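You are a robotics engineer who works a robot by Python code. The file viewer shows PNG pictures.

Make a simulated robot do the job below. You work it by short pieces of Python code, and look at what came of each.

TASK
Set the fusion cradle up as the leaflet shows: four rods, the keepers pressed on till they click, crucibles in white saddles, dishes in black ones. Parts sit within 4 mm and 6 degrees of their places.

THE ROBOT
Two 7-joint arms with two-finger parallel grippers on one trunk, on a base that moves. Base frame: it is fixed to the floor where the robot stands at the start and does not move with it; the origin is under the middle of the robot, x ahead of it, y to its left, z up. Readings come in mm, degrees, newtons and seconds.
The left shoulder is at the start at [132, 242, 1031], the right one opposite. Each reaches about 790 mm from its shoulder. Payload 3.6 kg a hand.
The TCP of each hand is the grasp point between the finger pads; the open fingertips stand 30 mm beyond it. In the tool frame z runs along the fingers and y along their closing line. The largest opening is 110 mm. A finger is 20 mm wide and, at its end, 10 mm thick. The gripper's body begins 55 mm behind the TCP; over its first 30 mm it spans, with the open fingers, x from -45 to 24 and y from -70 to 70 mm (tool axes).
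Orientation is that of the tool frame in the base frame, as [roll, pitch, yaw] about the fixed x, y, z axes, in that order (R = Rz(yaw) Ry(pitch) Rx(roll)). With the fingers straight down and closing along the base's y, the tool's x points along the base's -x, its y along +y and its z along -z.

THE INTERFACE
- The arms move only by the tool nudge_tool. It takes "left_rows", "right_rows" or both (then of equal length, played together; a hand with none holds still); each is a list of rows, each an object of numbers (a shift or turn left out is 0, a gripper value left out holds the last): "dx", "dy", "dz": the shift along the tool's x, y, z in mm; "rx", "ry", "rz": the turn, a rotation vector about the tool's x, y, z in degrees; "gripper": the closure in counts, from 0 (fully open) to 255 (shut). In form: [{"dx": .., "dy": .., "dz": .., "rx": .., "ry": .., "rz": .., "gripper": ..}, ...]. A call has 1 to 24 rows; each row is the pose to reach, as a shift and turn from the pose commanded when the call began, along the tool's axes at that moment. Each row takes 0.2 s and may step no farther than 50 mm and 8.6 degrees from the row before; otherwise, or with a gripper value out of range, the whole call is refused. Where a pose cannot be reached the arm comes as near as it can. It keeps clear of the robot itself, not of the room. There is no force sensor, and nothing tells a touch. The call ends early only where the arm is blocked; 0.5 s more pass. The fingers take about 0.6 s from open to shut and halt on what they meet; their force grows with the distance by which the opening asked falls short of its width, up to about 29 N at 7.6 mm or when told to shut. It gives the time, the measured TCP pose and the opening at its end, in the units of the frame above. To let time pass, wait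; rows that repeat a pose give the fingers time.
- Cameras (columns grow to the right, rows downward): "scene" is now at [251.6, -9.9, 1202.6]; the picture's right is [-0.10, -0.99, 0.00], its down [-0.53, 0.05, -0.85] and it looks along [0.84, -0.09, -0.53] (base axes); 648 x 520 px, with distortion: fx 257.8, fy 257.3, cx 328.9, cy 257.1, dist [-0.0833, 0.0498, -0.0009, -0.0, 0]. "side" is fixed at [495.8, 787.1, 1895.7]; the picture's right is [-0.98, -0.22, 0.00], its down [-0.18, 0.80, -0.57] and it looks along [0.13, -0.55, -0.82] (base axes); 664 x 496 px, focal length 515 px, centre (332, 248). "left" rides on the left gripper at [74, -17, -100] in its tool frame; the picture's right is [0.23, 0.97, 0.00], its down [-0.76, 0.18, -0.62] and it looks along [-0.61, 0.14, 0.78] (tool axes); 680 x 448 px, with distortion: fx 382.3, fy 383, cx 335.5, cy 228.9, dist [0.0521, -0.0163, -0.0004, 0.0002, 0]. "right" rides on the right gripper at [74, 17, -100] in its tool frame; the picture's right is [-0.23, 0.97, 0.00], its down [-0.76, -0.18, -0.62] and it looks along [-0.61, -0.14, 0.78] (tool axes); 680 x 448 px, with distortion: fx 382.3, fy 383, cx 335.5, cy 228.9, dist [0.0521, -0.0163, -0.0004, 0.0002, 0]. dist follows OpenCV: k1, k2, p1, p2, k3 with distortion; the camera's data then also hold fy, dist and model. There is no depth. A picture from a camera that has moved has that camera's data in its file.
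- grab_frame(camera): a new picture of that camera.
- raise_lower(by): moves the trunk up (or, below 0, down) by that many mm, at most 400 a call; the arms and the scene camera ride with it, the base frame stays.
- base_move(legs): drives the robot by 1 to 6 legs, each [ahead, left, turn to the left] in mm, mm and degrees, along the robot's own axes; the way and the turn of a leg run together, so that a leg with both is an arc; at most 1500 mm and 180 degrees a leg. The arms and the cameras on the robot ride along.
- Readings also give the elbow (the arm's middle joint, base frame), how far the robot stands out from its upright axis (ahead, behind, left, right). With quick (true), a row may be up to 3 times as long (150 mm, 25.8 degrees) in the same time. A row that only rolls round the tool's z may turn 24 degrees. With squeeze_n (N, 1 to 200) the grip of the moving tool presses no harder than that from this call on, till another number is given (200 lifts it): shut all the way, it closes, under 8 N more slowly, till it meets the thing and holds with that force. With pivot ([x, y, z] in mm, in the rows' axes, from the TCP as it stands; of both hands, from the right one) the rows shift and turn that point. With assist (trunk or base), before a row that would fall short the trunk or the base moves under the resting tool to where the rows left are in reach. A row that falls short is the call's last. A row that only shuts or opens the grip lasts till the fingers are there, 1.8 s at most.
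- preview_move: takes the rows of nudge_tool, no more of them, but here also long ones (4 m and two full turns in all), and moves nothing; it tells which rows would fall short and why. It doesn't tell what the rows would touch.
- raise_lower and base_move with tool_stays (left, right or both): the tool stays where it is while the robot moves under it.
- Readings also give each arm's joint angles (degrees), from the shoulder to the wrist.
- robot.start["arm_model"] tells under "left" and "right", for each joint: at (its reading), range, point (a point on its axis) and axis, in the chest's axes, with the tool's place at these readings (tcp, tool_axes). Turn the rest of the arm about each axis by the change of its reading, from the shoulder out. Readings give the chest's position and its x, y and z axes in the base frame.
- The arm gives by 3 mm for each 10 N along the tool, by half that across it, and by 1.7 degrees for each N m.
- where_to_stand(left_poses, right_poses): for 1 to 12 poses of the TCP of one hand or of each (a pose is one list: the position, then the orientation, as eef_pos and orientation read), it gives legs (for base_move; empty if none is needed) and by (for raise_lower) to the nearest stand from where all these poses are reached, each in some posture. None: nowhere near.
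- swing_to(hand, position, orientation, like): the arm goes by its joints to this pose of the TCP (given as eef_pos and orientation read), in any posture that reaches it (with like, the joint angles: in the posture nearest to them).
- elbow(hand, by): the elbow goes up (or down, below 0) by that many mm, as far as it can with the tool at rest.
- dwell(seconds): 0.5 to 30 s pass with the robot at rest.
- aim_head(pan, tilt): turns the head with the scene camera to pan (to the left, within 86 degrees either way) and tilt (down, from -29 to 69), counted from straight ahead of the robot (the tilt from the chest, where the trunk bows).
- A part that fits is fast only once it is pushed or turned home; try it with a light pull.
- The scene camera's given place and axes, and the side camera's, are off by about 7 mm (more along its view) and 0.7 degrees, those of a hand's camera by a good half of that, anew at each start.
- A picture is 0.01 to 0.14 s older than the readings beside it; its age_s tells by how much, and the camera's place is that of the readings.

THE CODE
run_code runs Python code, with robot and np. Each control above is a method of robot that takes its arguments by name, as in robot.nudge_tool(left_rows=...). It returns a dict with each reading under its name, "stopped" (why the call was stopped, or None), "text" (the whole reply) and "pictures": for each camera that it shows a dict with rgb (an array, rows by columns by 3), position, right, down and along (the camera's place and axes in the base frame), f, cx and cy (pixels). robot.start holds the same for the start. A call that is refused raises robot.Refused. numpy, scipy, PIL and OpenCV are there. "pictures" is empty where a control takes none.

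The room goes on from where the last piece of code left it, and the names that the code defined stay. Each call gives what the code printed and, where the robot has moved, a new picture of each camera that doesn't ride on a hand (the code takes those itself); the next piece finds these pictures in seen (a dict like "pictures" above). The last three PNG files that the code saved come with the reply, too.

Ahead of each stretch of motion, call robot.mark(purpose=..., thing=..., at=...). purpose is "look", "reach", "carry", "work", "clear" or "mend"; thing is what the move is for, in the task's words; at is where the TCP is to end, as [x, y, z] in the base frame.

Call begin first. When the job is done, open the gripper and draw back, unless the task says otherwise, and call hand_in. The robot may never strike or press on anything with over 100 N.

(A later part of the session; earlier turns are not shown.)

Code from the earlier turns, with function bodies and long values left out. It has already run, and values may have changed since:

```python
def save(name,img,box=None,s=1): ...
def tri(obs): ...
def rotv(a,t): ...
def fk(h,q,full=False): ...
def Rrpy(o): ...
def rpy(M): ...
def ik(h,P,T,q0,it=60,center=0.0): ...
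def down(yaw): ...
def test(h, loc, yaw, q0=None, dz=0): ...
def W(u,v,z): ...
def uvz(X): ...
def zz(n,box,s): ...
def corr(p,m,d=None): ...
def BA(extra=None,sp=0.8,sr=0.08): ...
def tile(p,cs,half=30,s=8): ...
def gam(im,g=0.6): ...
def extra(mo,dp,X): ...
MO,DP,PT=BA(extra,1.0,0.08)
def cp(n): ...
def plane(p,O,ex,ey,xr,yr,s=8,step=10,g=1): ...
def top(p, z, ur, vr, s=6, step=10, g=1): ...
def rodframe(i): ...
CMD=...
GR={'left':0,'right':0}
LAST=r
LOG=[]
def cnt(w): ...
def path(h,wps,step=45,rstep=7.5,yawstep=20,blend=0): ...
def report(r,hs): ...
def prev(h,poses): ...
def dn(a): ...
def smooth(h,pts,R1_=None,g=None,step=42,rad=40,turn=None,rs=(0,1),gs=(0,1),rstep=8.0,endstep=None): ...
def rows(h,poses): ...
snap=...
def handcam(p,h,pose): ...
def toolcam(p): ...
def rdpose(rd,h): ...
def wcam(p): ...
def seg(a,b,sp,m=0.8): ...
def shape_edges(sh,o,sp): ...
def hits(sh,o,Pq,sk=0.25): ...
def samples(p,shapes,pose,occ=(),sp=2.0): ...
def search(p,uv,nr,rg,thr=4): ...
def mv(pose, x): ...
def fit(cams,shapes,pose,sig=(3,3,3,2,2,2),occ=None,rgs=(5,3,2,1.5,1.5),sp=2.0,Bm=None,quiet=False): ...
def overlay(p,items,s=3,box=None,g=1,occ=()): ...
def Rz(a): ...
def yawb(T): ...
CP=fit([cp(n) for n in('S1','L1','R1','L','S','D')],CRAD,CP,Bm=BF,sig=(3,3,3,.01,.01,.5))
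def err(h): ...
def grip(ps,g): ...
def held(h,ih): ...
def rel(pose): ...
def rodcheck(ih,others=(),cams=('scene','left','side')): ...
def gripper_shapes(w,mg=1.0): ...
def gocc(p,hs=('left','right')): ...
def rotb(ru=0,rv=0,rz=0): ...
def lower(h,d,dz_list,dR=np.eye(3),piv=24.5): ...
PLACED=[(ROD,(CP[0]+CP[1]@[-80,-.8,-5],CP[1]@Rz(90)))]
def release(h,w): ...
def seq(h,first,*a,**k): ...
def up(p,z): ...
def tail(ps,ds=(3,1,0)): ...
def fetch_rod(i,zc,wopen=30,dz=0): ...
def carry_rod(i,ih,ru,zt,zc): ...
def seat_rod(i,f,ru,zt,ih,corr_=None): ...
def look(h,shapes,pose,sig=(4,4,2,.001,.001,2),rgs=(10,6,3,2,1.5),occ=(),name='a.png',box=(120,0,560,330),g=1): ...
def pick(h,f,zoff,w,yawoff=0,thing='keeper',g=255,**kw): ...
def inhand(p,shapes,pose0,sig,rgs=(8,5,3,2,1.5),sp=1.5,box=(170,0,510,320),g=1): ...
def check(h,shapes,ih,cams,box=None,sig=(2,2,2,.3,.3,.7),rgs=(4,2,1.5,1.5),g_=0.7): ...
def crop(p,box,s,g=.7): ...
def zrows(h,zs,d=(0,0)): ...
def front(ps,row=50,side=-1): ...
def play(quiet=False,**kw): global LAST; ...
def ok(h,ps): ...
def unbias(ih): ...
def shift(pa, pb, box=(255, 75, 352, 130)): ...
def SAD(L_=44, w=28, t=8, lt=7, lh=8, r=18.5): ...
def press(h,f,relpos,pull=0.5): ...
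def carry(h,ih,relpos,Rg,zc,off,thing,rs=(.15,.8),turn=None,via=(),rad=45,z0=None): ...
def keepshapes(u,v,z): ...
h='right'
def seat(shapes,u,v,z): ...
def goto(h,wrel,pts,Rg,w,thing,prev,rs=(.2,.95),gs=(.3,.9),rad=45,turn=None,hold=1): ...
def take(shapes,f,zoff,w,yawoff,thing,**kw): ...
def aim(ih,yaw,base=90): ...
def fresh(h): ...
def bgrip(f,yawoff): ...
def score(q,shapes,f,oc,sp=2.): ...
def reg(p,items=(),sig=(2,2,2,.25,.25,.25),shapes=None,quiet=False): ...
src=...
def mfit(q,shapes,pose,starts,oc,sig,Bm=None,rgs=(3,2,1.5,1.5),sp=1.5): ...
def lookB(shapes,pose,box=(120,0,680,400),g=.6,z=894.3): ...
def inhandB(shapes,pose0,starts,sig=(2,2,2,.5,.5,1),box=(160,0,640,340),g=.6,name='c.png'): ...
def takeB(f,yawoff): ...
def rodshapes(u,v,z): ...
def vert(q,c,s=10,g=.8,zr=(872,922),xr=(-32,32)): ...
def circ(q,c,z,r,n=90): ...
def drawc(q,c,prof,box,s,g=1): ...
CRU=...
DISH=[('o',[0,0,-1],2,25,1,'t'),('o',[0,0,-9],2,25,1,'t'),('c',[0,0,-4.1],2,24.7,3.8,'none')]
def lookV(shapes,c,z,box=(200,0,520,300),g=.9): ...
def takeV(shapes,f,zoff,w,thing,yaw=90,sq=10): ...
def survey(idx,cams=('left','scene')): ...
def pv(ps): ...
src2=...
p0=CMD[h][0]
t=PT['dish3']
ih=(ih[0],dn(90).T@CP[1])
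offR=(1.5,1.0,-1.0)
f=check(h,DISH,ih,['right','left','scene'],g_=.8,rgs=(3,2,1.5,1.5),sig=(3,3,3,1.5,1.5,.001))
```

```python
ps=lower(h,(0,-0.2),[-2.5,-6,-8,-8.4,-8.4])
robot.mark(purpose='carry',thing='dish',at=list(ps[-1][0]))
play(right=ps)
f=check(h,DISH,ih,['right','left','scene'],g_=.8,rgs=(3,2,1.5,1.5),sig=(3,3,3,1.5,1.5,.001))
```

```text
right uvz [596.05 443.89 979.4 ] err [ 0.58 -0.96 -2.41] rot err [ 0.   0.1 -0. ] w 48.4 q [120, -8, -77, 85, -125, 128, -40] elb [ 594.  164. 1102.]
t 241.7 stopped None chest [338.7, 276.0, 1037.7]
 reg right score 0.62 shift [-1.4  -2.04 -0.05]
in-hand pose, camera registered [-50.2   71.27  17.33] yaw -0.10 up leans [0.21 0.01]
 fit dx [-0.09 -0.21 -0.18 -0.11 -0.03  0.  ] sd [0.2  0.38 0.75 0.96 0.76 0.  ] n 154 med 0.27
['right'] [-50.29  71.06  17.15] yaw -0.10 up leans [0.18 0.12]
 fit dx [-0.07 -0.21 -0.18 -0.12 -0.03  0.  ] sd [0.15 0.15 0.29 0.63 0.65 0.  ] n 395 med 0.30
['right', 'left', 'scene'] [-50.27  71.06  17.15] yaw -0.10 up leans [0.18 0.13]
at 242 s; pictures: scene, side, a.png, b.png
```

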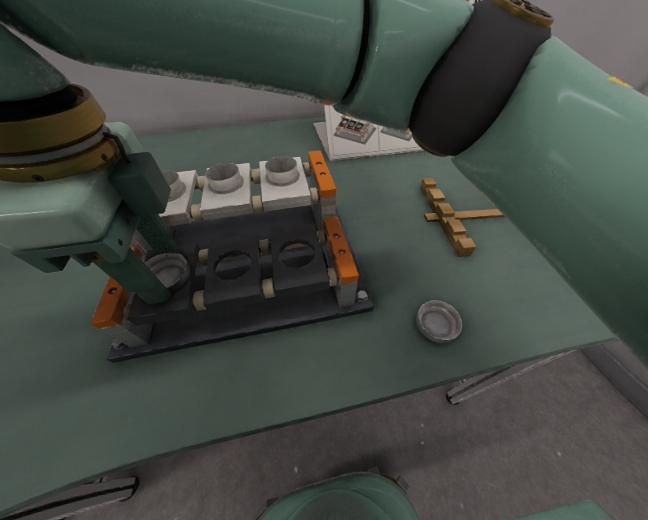

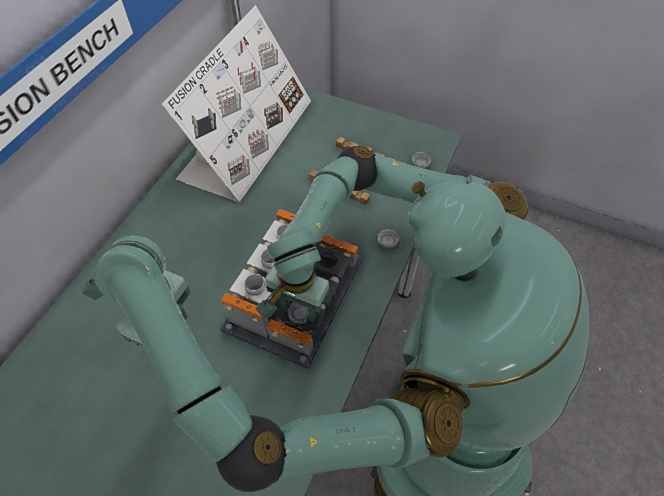

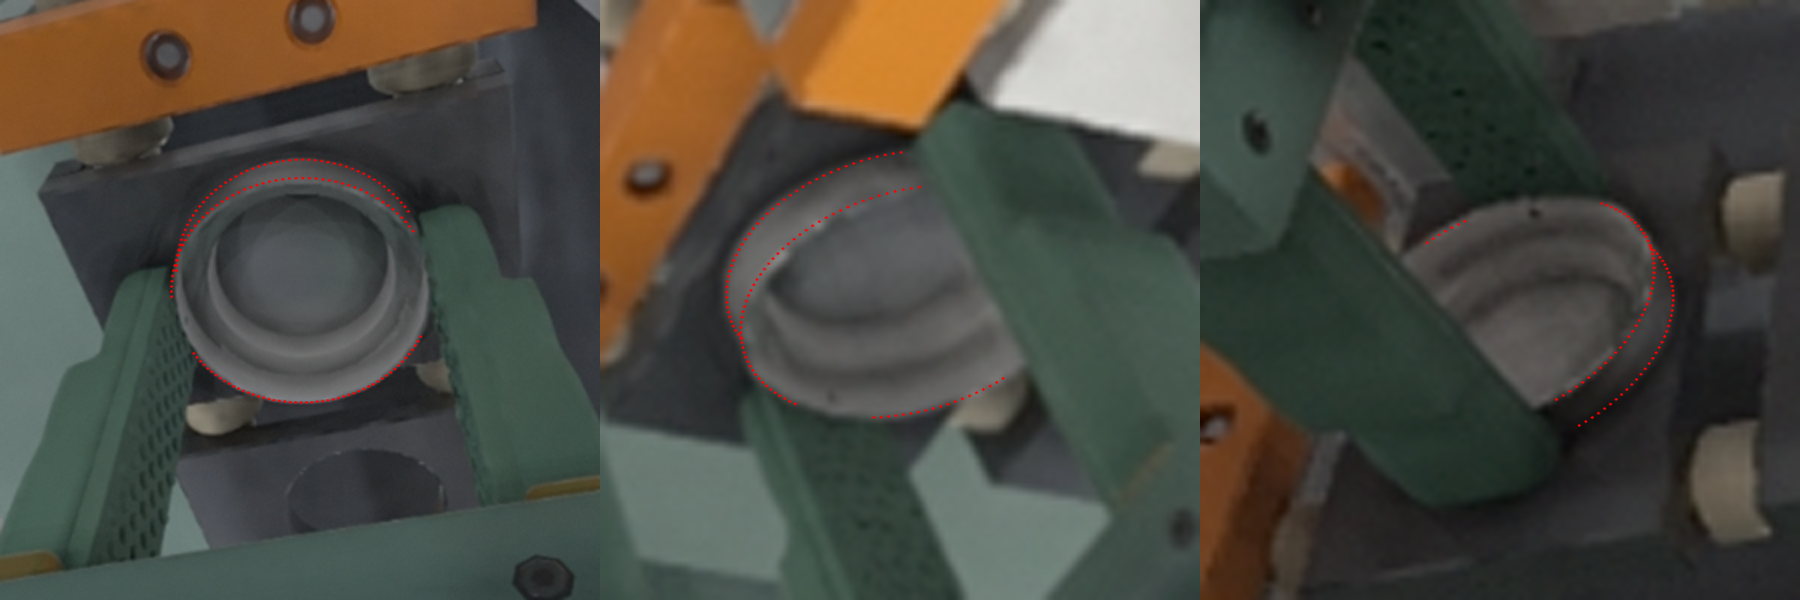

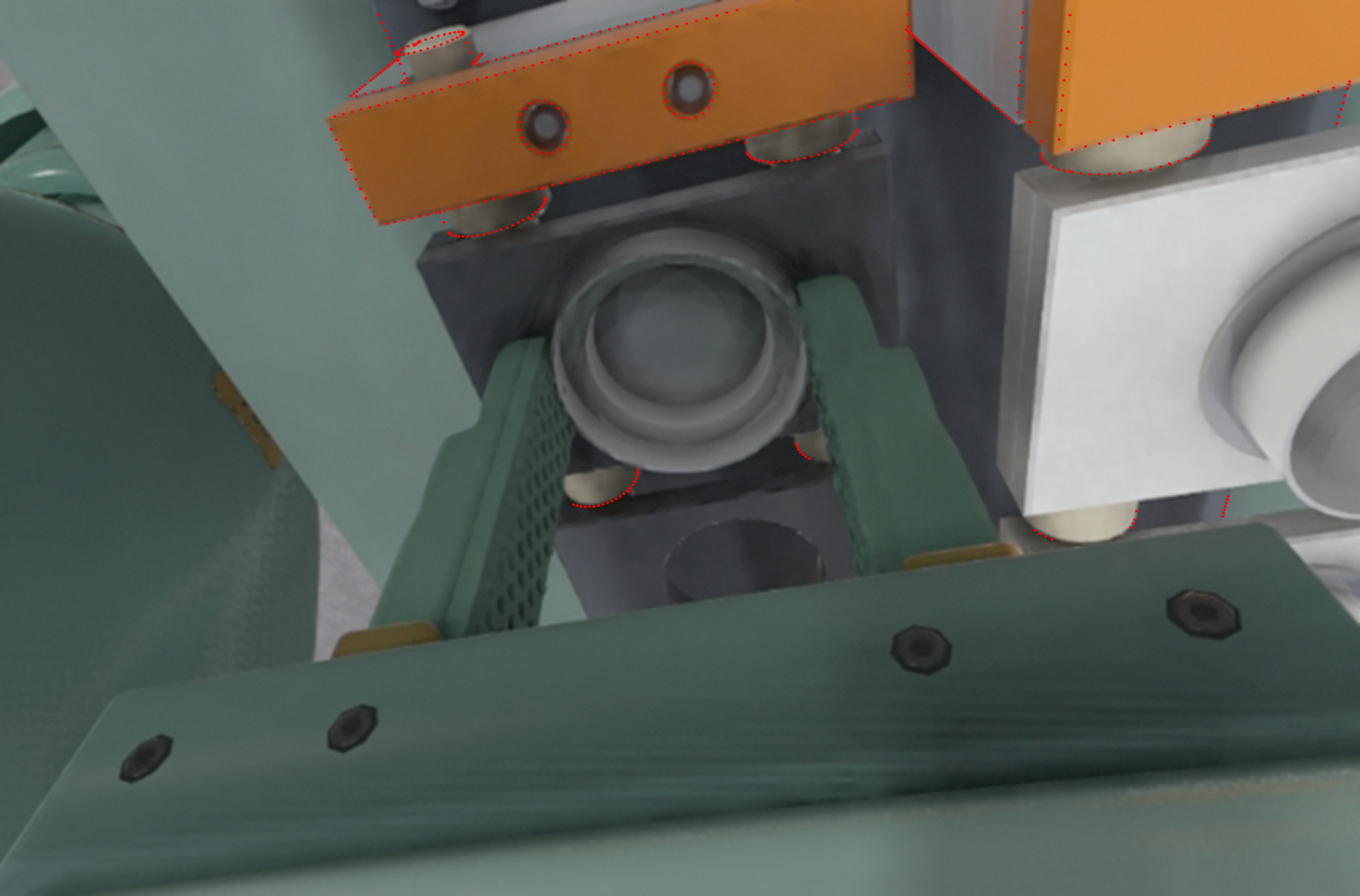

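```python
p0,R0=CMD[h];t=PT['dish1']
for yaw in(45,90,120):
    ps=smooth(h,[up(p0,1018),W(560,230,1012),up(t,962),up(t,917)],dn(yaw),rs=(.15,.8),rad=30)
    print(yaw,pv(ps))
t2=PT['dish2']
for yaw in(45,90):
    ps=smooth(h,[up(p0,1018),W(590,215,1012),up(t2,962),up(t2,917)],dn(yaw),rs=(.15,.8),rad=30)
    print(yaw,pv(ps))
```

```text
45 right hand would fall short: row 10 (row 10: joint 4 at its end (1 is at the shoulder); short by 24.0 mm and 0.0 degrees; the last pose is in reach with the trunk moved b
90 right hand would fall short: row 10 (row 10: joint 4 at its end (1 is at the shoulder); short by 24.0 mm and 0.0 degrees; the last pose is in reach with the trunk moved b
120 right hand would fall short: row 10 (row 10: joint 4 at its end (1 is at the shoulder); short by 24.0 mm and 0.0 degrees; the last pose is in reach with the trunk moved b
45 every row is in reach
90 every row is in reach
at 242 s; pictures: scene, side
```

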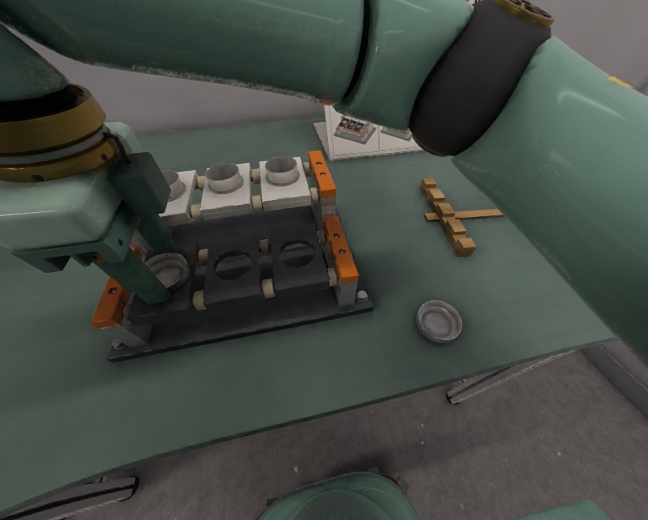

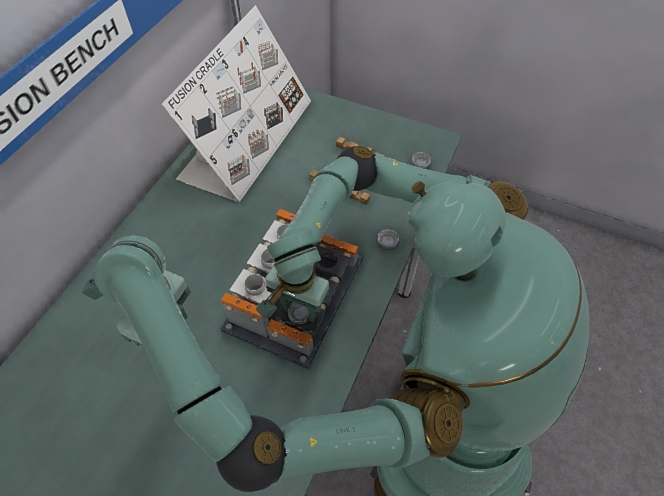

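```python
seenc=None
for cm,rd in LOG[-75:]:
    c=tuple(np.round(cm['left'][0],1))
    if c!=seenc: print(uvz(cm['left'][0]),'yaw %.0f'%yawb(cm['left'][1]),'err',uvz(rd['left_eef_pos'])-uvz(cm['left'][0]),np.round(uvz(rd['left_elbow']) if 'left_elbow' in rd else 0))
    seenc=c
print([k for k in LAST])
h='left';t=PT['dish1']
for yaw in(0,315,270):
    ps=smooth(h,[W(575,430,1085),W(515,200,1010),up(t,962),up(t,917)],dn(yaw),rs=(0,.8),rad=50)
    ps2=seq(h,ps,[up(t,1010),W(597,260,1022),W(597,375,1022),W(597,375,980)],dn(270),rs=(.15,.7),rad=30)
    print(yaw,pv(ps),'|',pv(ps2))
h='right'
```

```text
[ 740.  590. 1120.] yaw 0 err [ 1.67 -0.65 -0.7 ] [ 522.  735. 1186.]
[767.26 601.38 948.  ] yaw 0 err [ 1.65  0.39 -0.3 ] [ 540.  774. 1082.]
[765.08 599.92 912.11] yaw -0 err [ 0.85 -0.66 -0.21] [ 540.  776. 1065.]
[ 695.02  491.09 1022.22] yaw -0 err [3.44 2.96 0.88] [ 559.  730. 1121.]
[ 693.42  490.79 1021.22] yaw 0 err [ 2.11  2.08 -0.42] [ 560.  730. 1119.]
[ 693.05  490.78 1001.26] yaw 0 err [1.86 0.03 7.14] [ 560.  735. 1109.]
[ 693.05  490.78 1009.04] yaw 0 err [ 1.96  0.05 -0.64] [ 562.  732. 1109.]
[ 693.05  490.78 1008.24] yaw 0 err [ 1.99 -1.68 -1.04] [ 561.  734. 1112.]
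[777.04 768.64 950.  ] yaw 0 err [ 1.09  0.05 -0.1 ] [ 495.  815. 1094.]
[778.59 768.   912.25] yaw -0 err [ 1.6  -0.53  1.45] [ 494.  818. 1073.]
[594.72 491.3  989.  ] yaw 0 err [ 2.17 -0.89  0.8 ] [ 543.  765. 1091.]
[595.78 492.41 966.3 ] yaw 0 err [2.05 0.01 8.8 ] [ 544.  767. 1080.]
[595.78 492.41 974.3 ] yaw 0 err [2.05 0.01 0.8 ] [ 544.  767. 1080.]
[595.78 492.41 973.5 ] yaw 0 err [0.86 1.92 0.4 ] [ 543.  764. 1080.]
[ 730.  640. 1120.] yaw 0 err [ 4.09 -2.72  0.8 ] [ 498.  759. 1195.]
['stopped', 'text', 'time', 'left_eef_pos', 'left_orientation', 'left_width', 'left_joint angles', 'left_elbow', 'right_eef_pos', 'right_orientation', 'right_width', 'right_joint angles', 'right_elbow', "right joints allow a turn about the tool's z of", 'trunk travel left (down, up)', 'robot x, y, heading', 'stands out', 'chest position', 'chest axes', 'head pan, tilt', 'pictures']
0 left hand would fall short: row 4, 5, 6, 7, 8, 9, 10, 11, 12, 13, 14, 15 (row 4: the arm would meet the other arm; short by 28.0 mm and 0.0 degrees; the last pose is in r | left hand would fall short: row 3, 4, 5, 6, 7, 8, 9, 10, 11, 12, 13, 14, 15, 16, 17, 18, 19, 20, 21, 22, 23, 24 (row 3: the arm would meet the other arm; short by 28.0 mm
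315 left hand would fall short: row 4, 5, 6, 7, 8, 9, 10, 11, 12, 13, 14, 15 (row 4: the arm would meet the other arm; short by 30.0 mm and 3.0 degrees; the last pose is in r | left hand would fall short: row 4, 5, 6, 7, 8, 9, 10, 11, 12, 13, 14, 15, 16, 17, 18, 19, 20, 21, 22, 23, 24 (row 4: the arm would meet the other arm; short by 30.0 mm an
270 left hand would fall short: row 4, 5, 6, 7, 8, 9, 10, 11, 12, 13, 14, 15 (row 4: the arm would meet the other arm; short by 30.0 mm and 5.0 degrees; the last pose is in r | left hand would fall short: row 4, 5, 6, 7, 8, 9, 10, 11, 12, 13, 14, 15, 16, 17, 18, 19, 20, 21, 22, 23, 24 (row 4: the arm would meet the other arm; short by 30.0 mm an
at 242 s; pictures: scene, side
```

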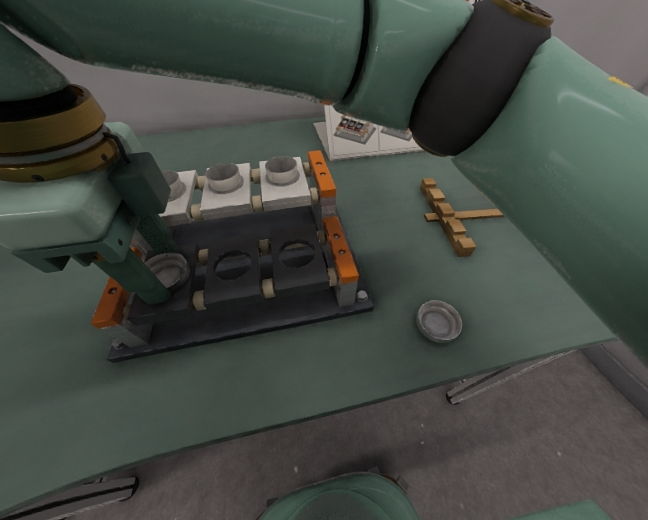

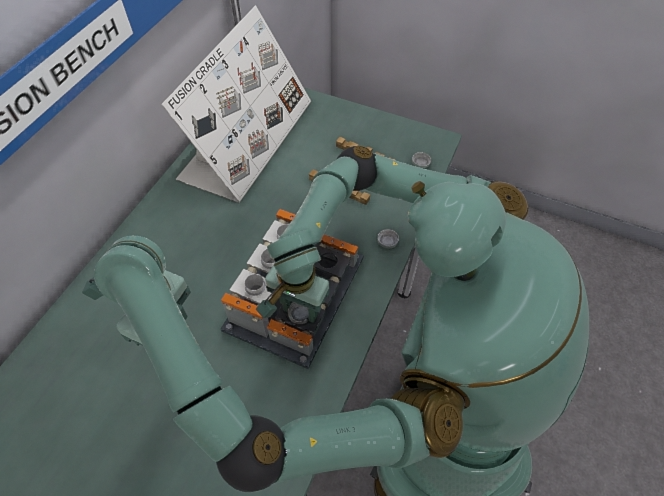

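```python
h='right';p0=CMD[h][0];t=PT['dish2']
goto(h,58,[up(p0,1018),W(590,215,1012),up(t,962)-W(1,0,0)],dn(60),64,'dish','dish',rad=30,rs=(.45,.9),gs=(.5,.9))
PLACED.append(seat(DISH,-50.4,71.1,16.5))
f=lookV(DISH,t,893.3)
qs=survey([11,12,13,17])
h='left';t=PT['dish1']
for yaw in(0,315,270):
    ps=smooth(h,[W(575,430,1085),W(515,200,1010),up(t,962),up(t,917)],dn(yaw),rs=(0,.8),rad=50)
    ps2=seq(h,ps,[up(t,1010),W(597,260,1022),W(597,375,1022),W(597,375,980)],dn(270),rs=(.15,.7),rad=30)
    print(yaw,pv(ps),'|',pv(ps2))
h='right'
```

```text
every row is in reach 18
opened to 58.3
right uvz [ 515.02 -121.36  958.  ] err [-1.71 -0.14 -4.  ] rot err [ 0.11 -0.41 -0.  ] w 63.8 q [119, 101, -74, 126, -135, 147, -92] elb [ 267. -220. 1032.]
t 246.2 stopped None chest [340.8, 274.1, 1035.2]
 scores [0.74 0.74 0.74 0.74 0.29]
 seen at [ 517.   -122.06  893.1 ]  from tcp [  1.98  -0.7  -64.9 ]
11 [-50.8  71.3   7.9] -> [-50.6   71.61   7.63] yaw 0.09 lean [ 0.1  -0.06]
12 [-49.6   1.    7.9] -> [-49.4    0.93   7.69] yaw -0.11 lean [ 0.42 -0.91]
13 [-49.3 -69.3   7.9] -> [-48.69 -69.38   7.84] yaw -0.35 lean [ 0.37 -0.56]
17 [-50.4  71.1  16.5] -> [-50.31  71.28  17.28] yaw 0.00 lean [-0.16  0.43]
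0 every row is in reach | every row is in reach
315 every row is in reach | every row is in reach
270 every row is in reach | every row is in reach
at 246 s; pictures: scene, side, a.png
```

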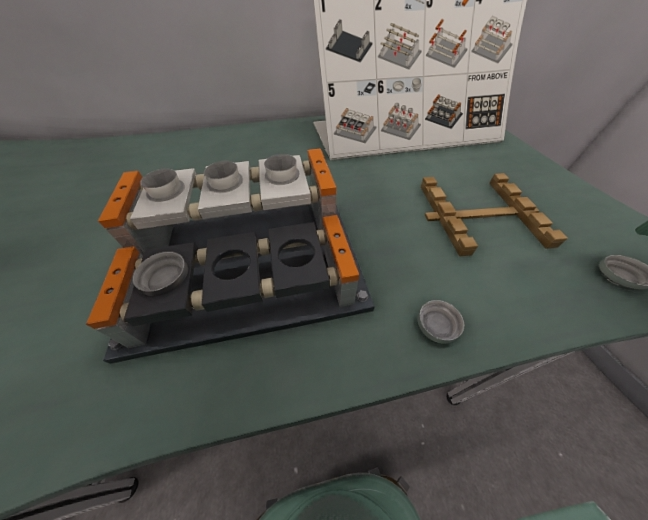

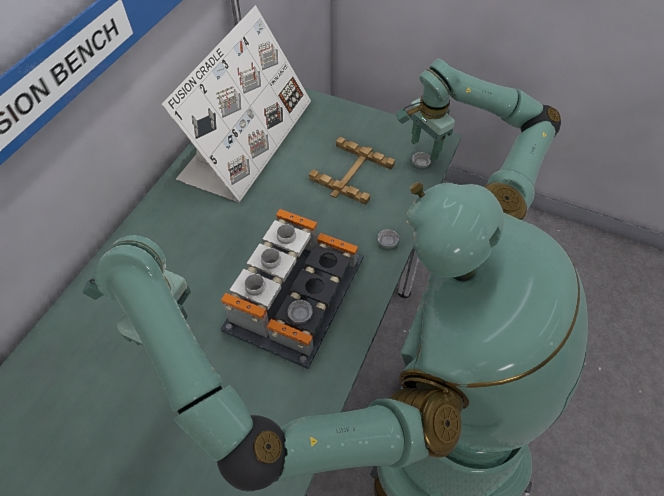

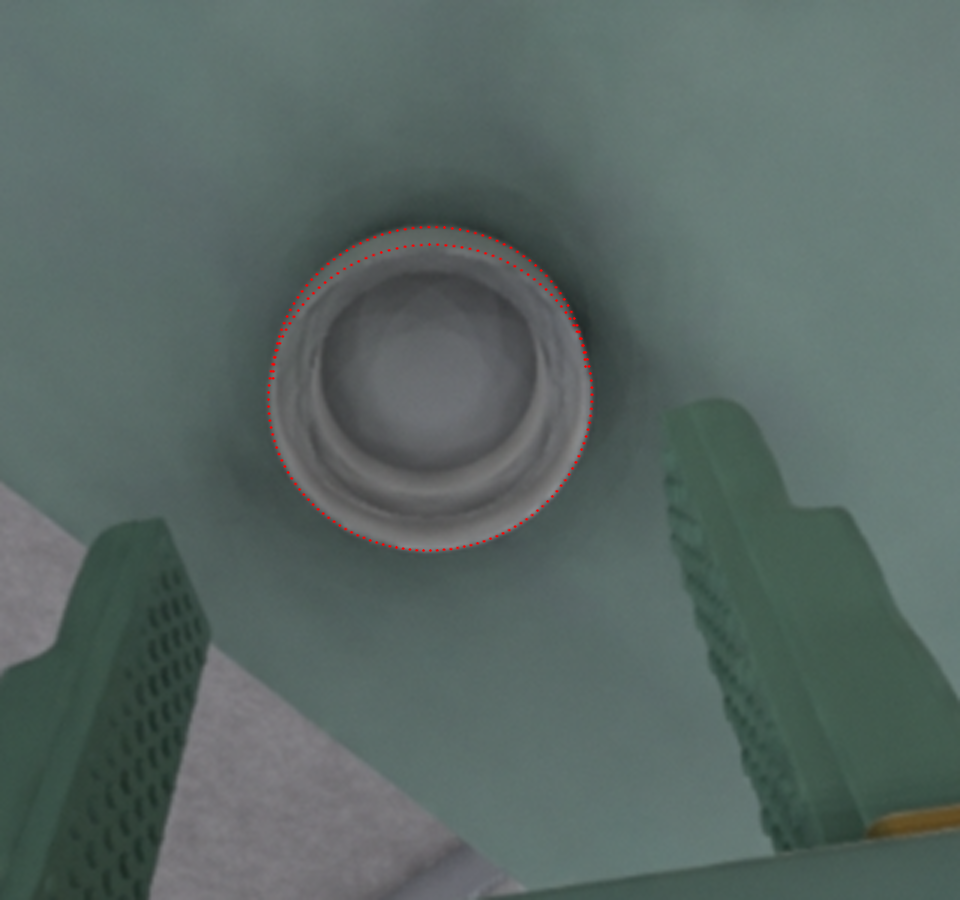

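```python
h='right'
ih=takeV(DISH,f,23,64,'dish',yaw=60)
assert 47<LAST['right_width']<51 and abs(ih[0][0])<4 and ih[0][2]<26
ih=(ih[0],dn(90).T@CP[1])
offR=(1.7,1.3,-1.8)
carry(h,ih,(-49.2,-69.3,27),dn(90),1016,offR,'dish',rad=30,z0=965,via=[W(590,170,1016)],rs=(.15,.7))
f=check(h,DISH,ih,['right','left','scene'],g_=.8,rgs=(3,2,1.5,1.5),sig=(3,3,3,1.5,1.5,.001))
```

```text
right uvz [ 516.86 -121.92  916.9 ] err [-0.29 -0.69 -1.96] rot err [ 0.04 -0.14 -0.04] w 49.9 q [119, 103, -82, 128, -130, 133, -83] elb [ 254. -217. 1027.]
t 248.8 stopped None chest [340.7, 274.3, 1035.3]
 scores [0.67 0.67 0.65 0.65 0.61]
 in hand [ 0.18 -0.22 22.93] [-0.24 -0.79  0.  ]
every row is in reach 17
right uvz [598.53 302.77 988.1 ] err [ 1.5  -0.75 -1.75] rot err [ 0.1 -0.1 -0.3] w 49.9 q [117, 17, -72, 110, -124, 134, -44] elb [ 598.   27. 1092.]
t 252.3 stopped None chest [340.0, 275.2, 1039.5]
 reg right score 0.54 shift [-0.76 -1.84  0.29]
in-hand pose, camera registered [-48.51 -69.51  26.83] yaw -0.21 up leans [-0.13 -0.02]
 fit dx [-0.03  0.18  0.38 -0.91 -0.41 -0.  ] sd [0.15 0.25 0.61 0.95 0.81 0.  ] n 159 med 0.19
['right'] [-48.54 -69.33  27.2 ] yaw -0.21 up leans [-0.55  0.89]
 fit dx [-0.03  0.32  0.64 -0.86 -0.15 -0.  ] sd [0.13 0.13 0.23 0.47 0.66 0.  ] n 452 med 0.30
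['right', 'left', 'scene'] [-48.54 -69.18  27.47] yaw -0.21 up leans [-0.28  0.84]
at 252 s; pictures: scene, side, c.png, a.png, b.png
```

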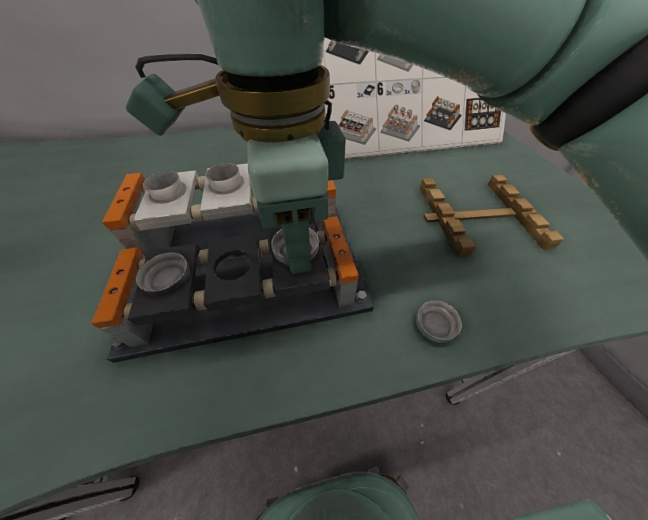

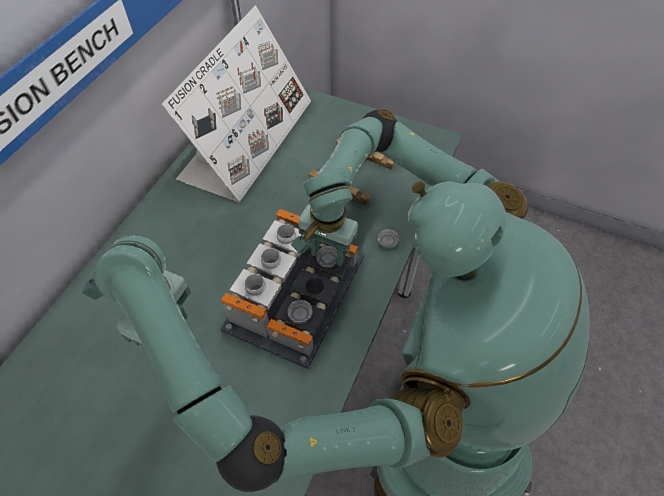

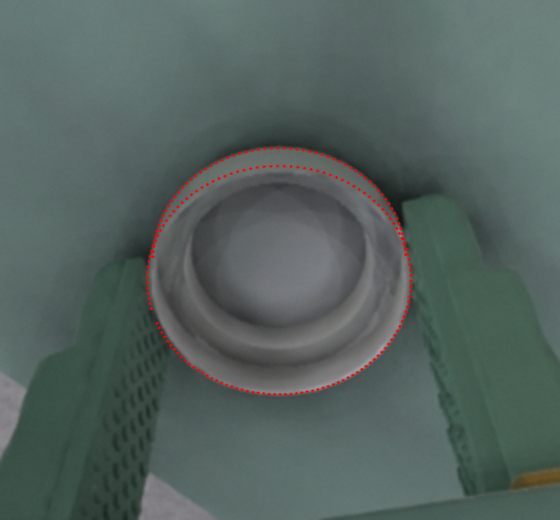

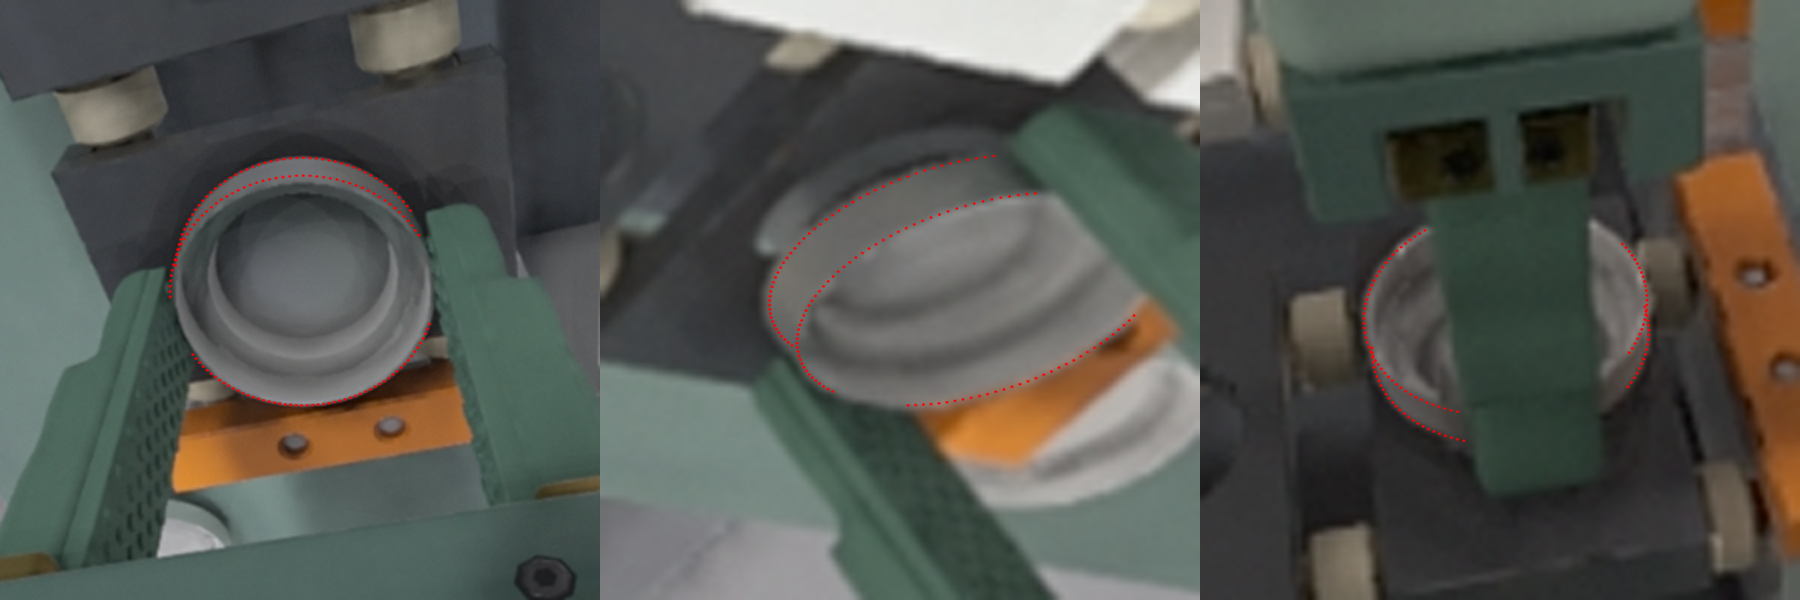

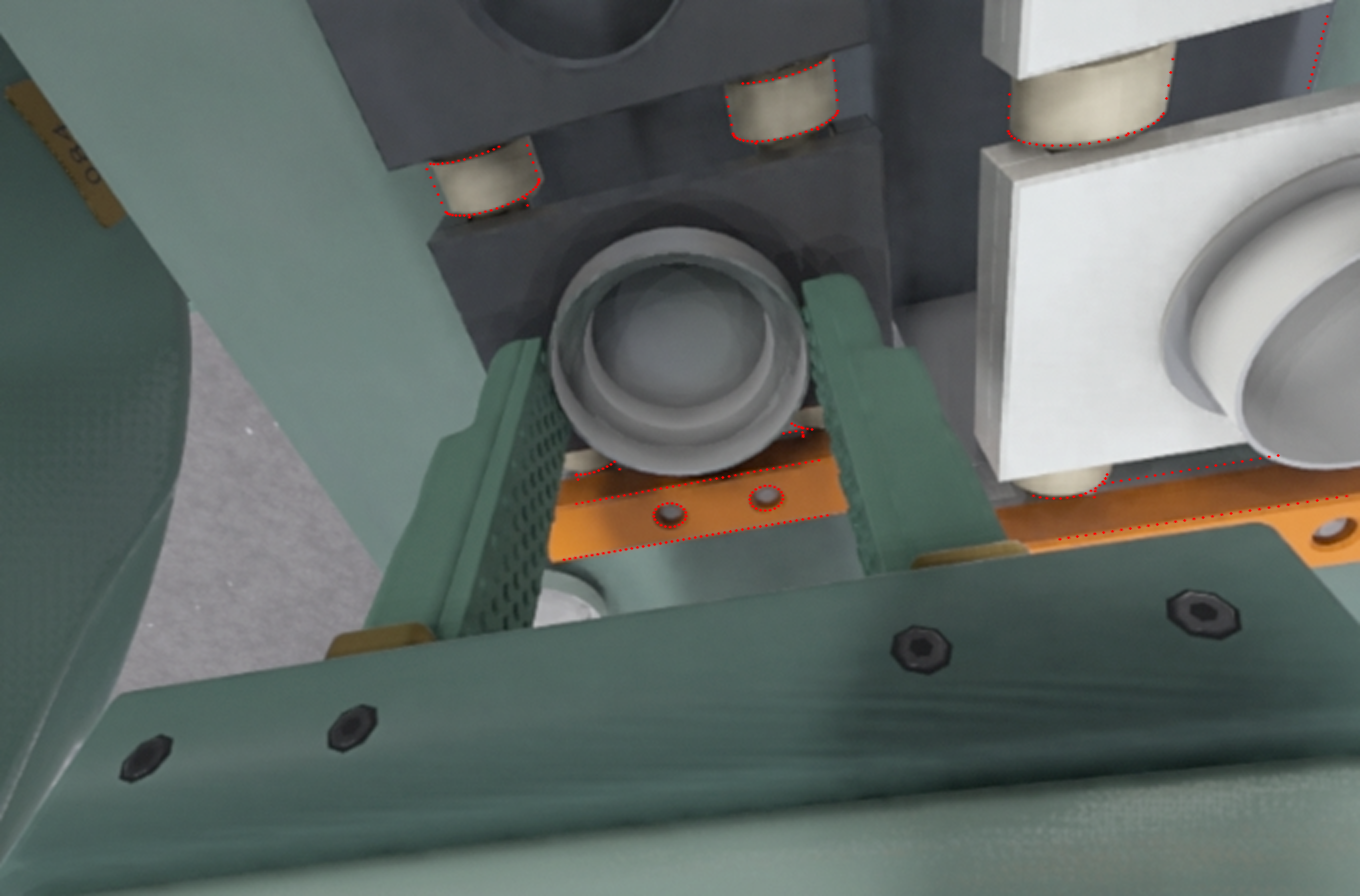

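```python
ps=lower(h,(-0.5,0),[-3,-7,-9.8,-10.3,-10.3])
robot.mark(purpose='carry',thing='dish',at=list(ps[-1][0]))
play(right=ps)
f=check(h,DISH,ih,['right','left','scene'],g_=.8,rgs=(3,2,1.5,1.5),sig=(3,3,3,1.5,1.5,.001))
```

```text
right uvz [597.66 302.5  978.9 ] err [ 1.14 -1.02 -0.65] rot err [ 0.1 -0.  -0.3] w 49.9 q [116, 17, -72, 111, -126, 135, -43] elb [ 600.   28. 1082.]
t 253.4 stopped None chest [339.1, 275.2, 1037.3]
 reg right score 0.55 shift [-0.53 -1.87  0.61]
in-hand pose, camera registered [-49.69 -69.73  17.3 ] yaw -0.27 up leans [-0.   -0.04]
 fit dx [-0.07 -0.    0.35 -0.23 -0.12 -0.  ] sd [0.15 0.3  0.61 0.8  0.66 0.  ] n 193 med 0.26
['right'] [-49.75 -69.73  17.65] yaw -0.27 up leans [-0.13  0.18]
 fit dx [-0.05  0.29  0.75 -0.3  -0.07  0.  ] sd [0.14 0.15 0.25 0.46 0.61 0.  ] n 498 med 0.37
['right', 'left', 'scene'] [-49.74 -69.44  18.05] yaw -0.27 up leans [-0.07  0.26]
at 253 s; pictures: scene, side, a.png, b.png
```

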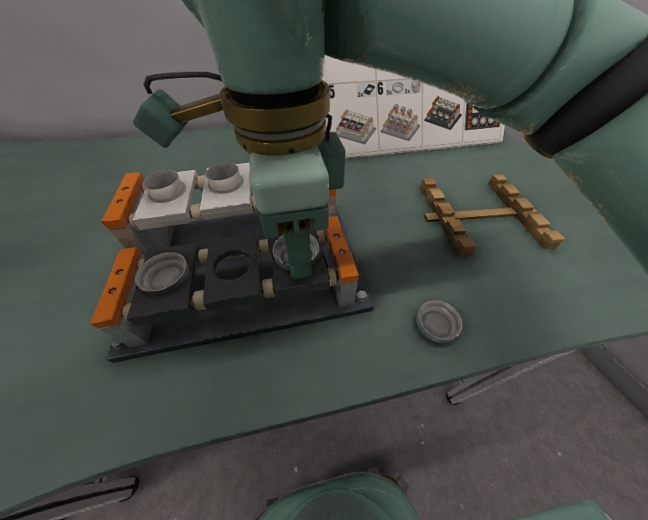

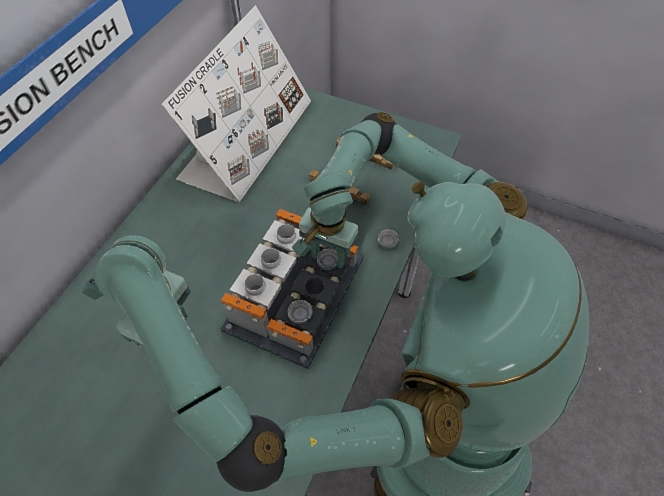

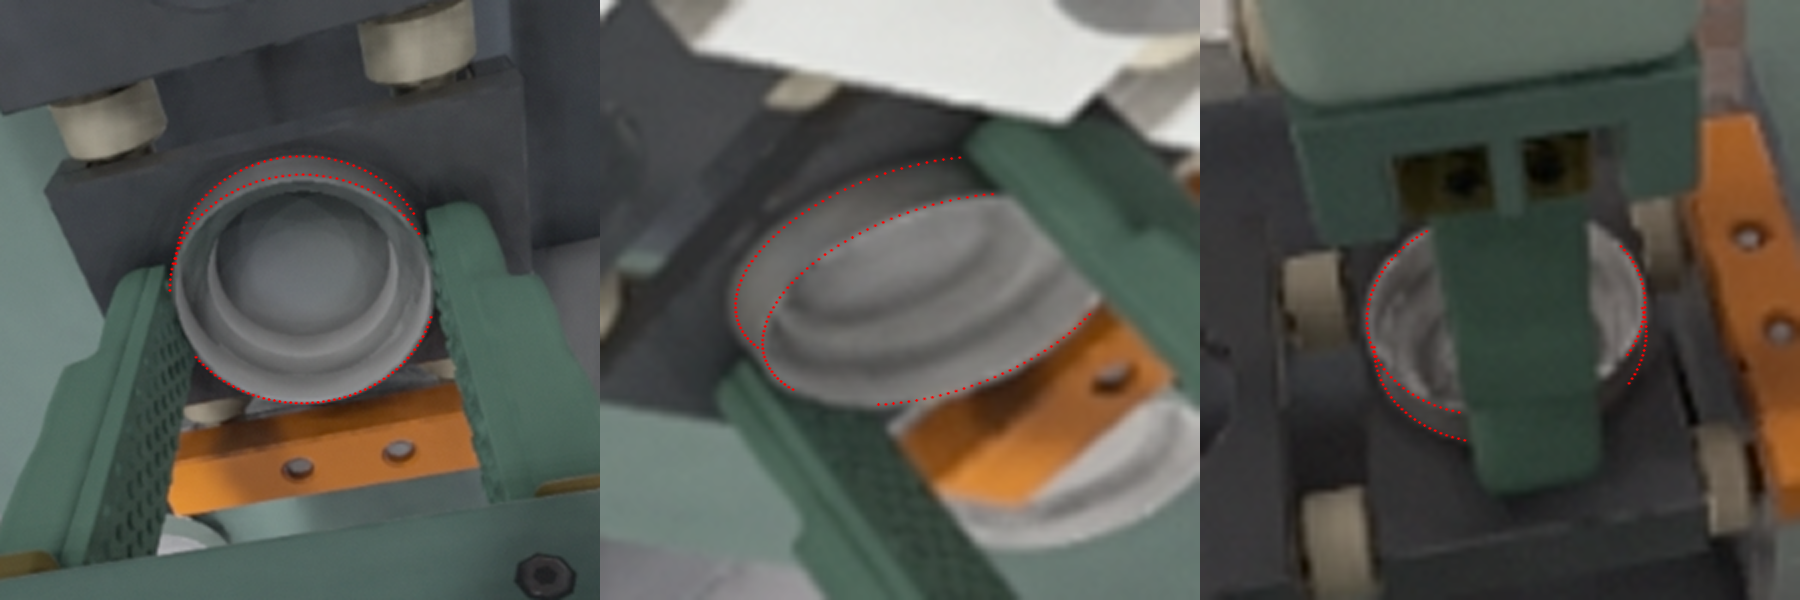

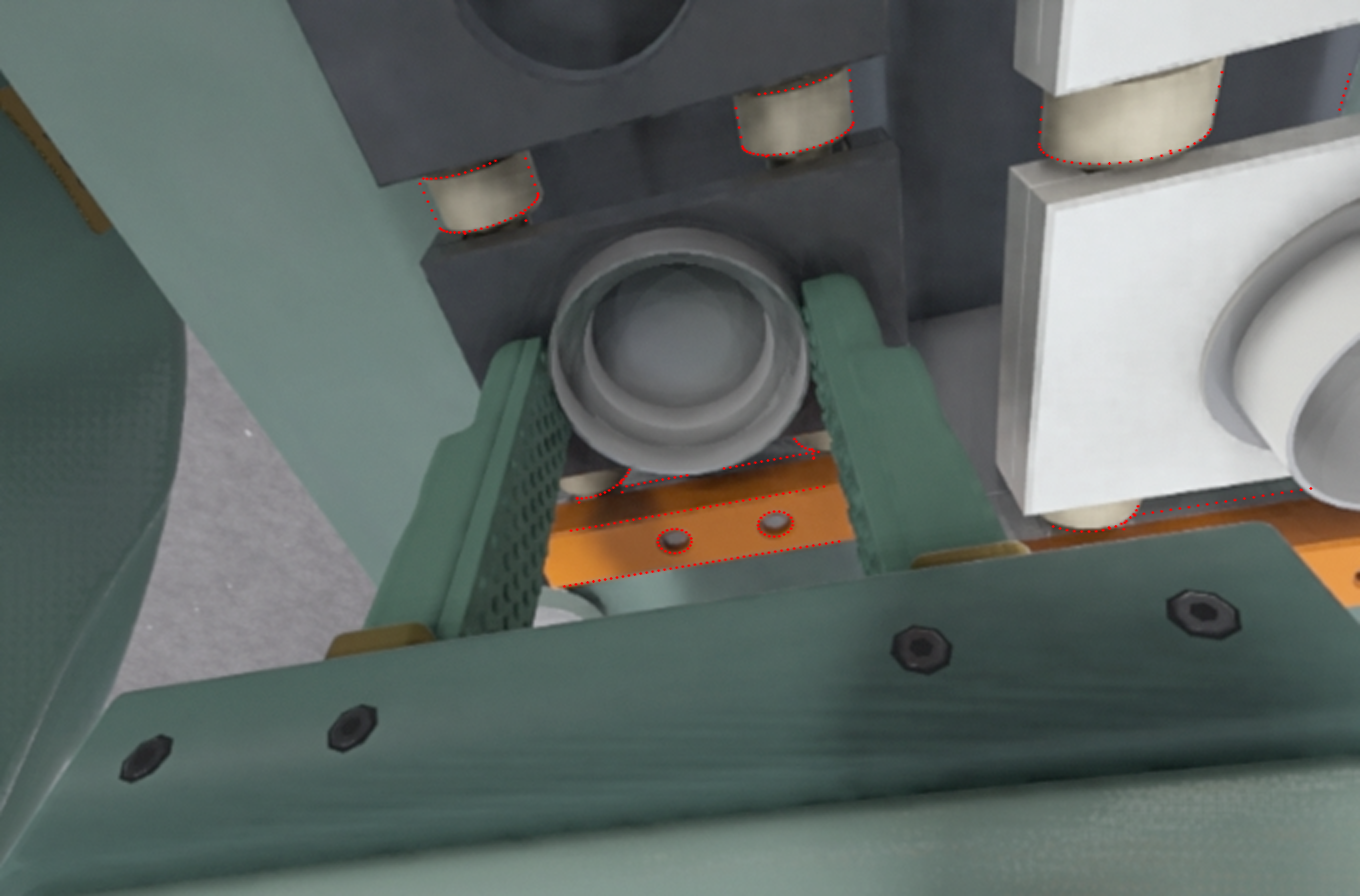

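```python
p0,R0=CMD['right'];first=[(p0,R0,cnt(58))]
tgR=W(760,20,1100)
pr=seq('right',first,[up(p0,1022),W(612,190,1034),tgR],dn(0),rs=(.4,1),rad=30,endstep=15)[1:]
t=PT['dish1'];tgL=up(t,962)-W(1.5,0,0)
pl_=smooth('left',[W(575,430,1085),W(515,200,1010),tgL],dn(270),cnt(64),rs=(0,.8),gs=(0,.6),rad=50,endstep=12)
pl_=[(CMD['left'][0],CMD['left'][1],GR['left'])]*5+pl_+[pl_[-1]]
n=max(len(pr),len(pl_));pr+=[pr[-1]]*(n-len(pr));print(n)
print([int(np.linalg.norm(a[0]-b[0])) for a,b in zip(pr,pl_)])
tx=robot.preview_move(left_rows=rows('left',pl_),right_rows=rows('right',pr))['text'];print(tx);assert 'every row' in tx and 'short' not in tx
robot.mark(purpose='clear',thing='dish',at=list(p0))
play(right=first,quiet=True);print(LAST['right_width'])
robot.mark(purpose='reach',thing='dish',at=list(tgL))
play(left=pl_,right=pr)
PLACED.append(seat(DISH,-49.6,-69.4,17.3))
h='left'
f=lookV(DISH,t,893.3,box=(160,0,480,300))
save('b.png',snap('right')['rgb'],None,2)
```

```text
21
[384, 416, 452, 478, 489, 465, 442, 423, 407, 395, 387, 378, 369, 362, 358, 339, 324, 316, 317, 319, 319]
every row is in reach
57.7
left uvz [505.83 156.49 961.8 ] err [-0.79  0.3  -0.2 ] rot err [ 0.3 -0.1  0.1] w 63.7 q [127, -20, -82, 85, -110, 114, -20] elb [ 563.  439. 1129.]
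right uvz [ 761.9    21.47 1099.1 ] err [ 1.9   1.47 -0.9 ] rot err [ 0.   0.1 -0.2] w 57.8 q [142, 39, -100, 67, -128, 145, -29] elb [ 517.  -81. 1173.]
t 258.7 stopped None chest [338.9, 274.7, 1039.5]
 scores [0.77 0.77 0.77 0.77 0.77]
 seen at [506.93 156.37 892.35]  from tcp [  1.1   -0.12 -69.45]
at 259 s; pictures: scene, side, a.png, b.png
```

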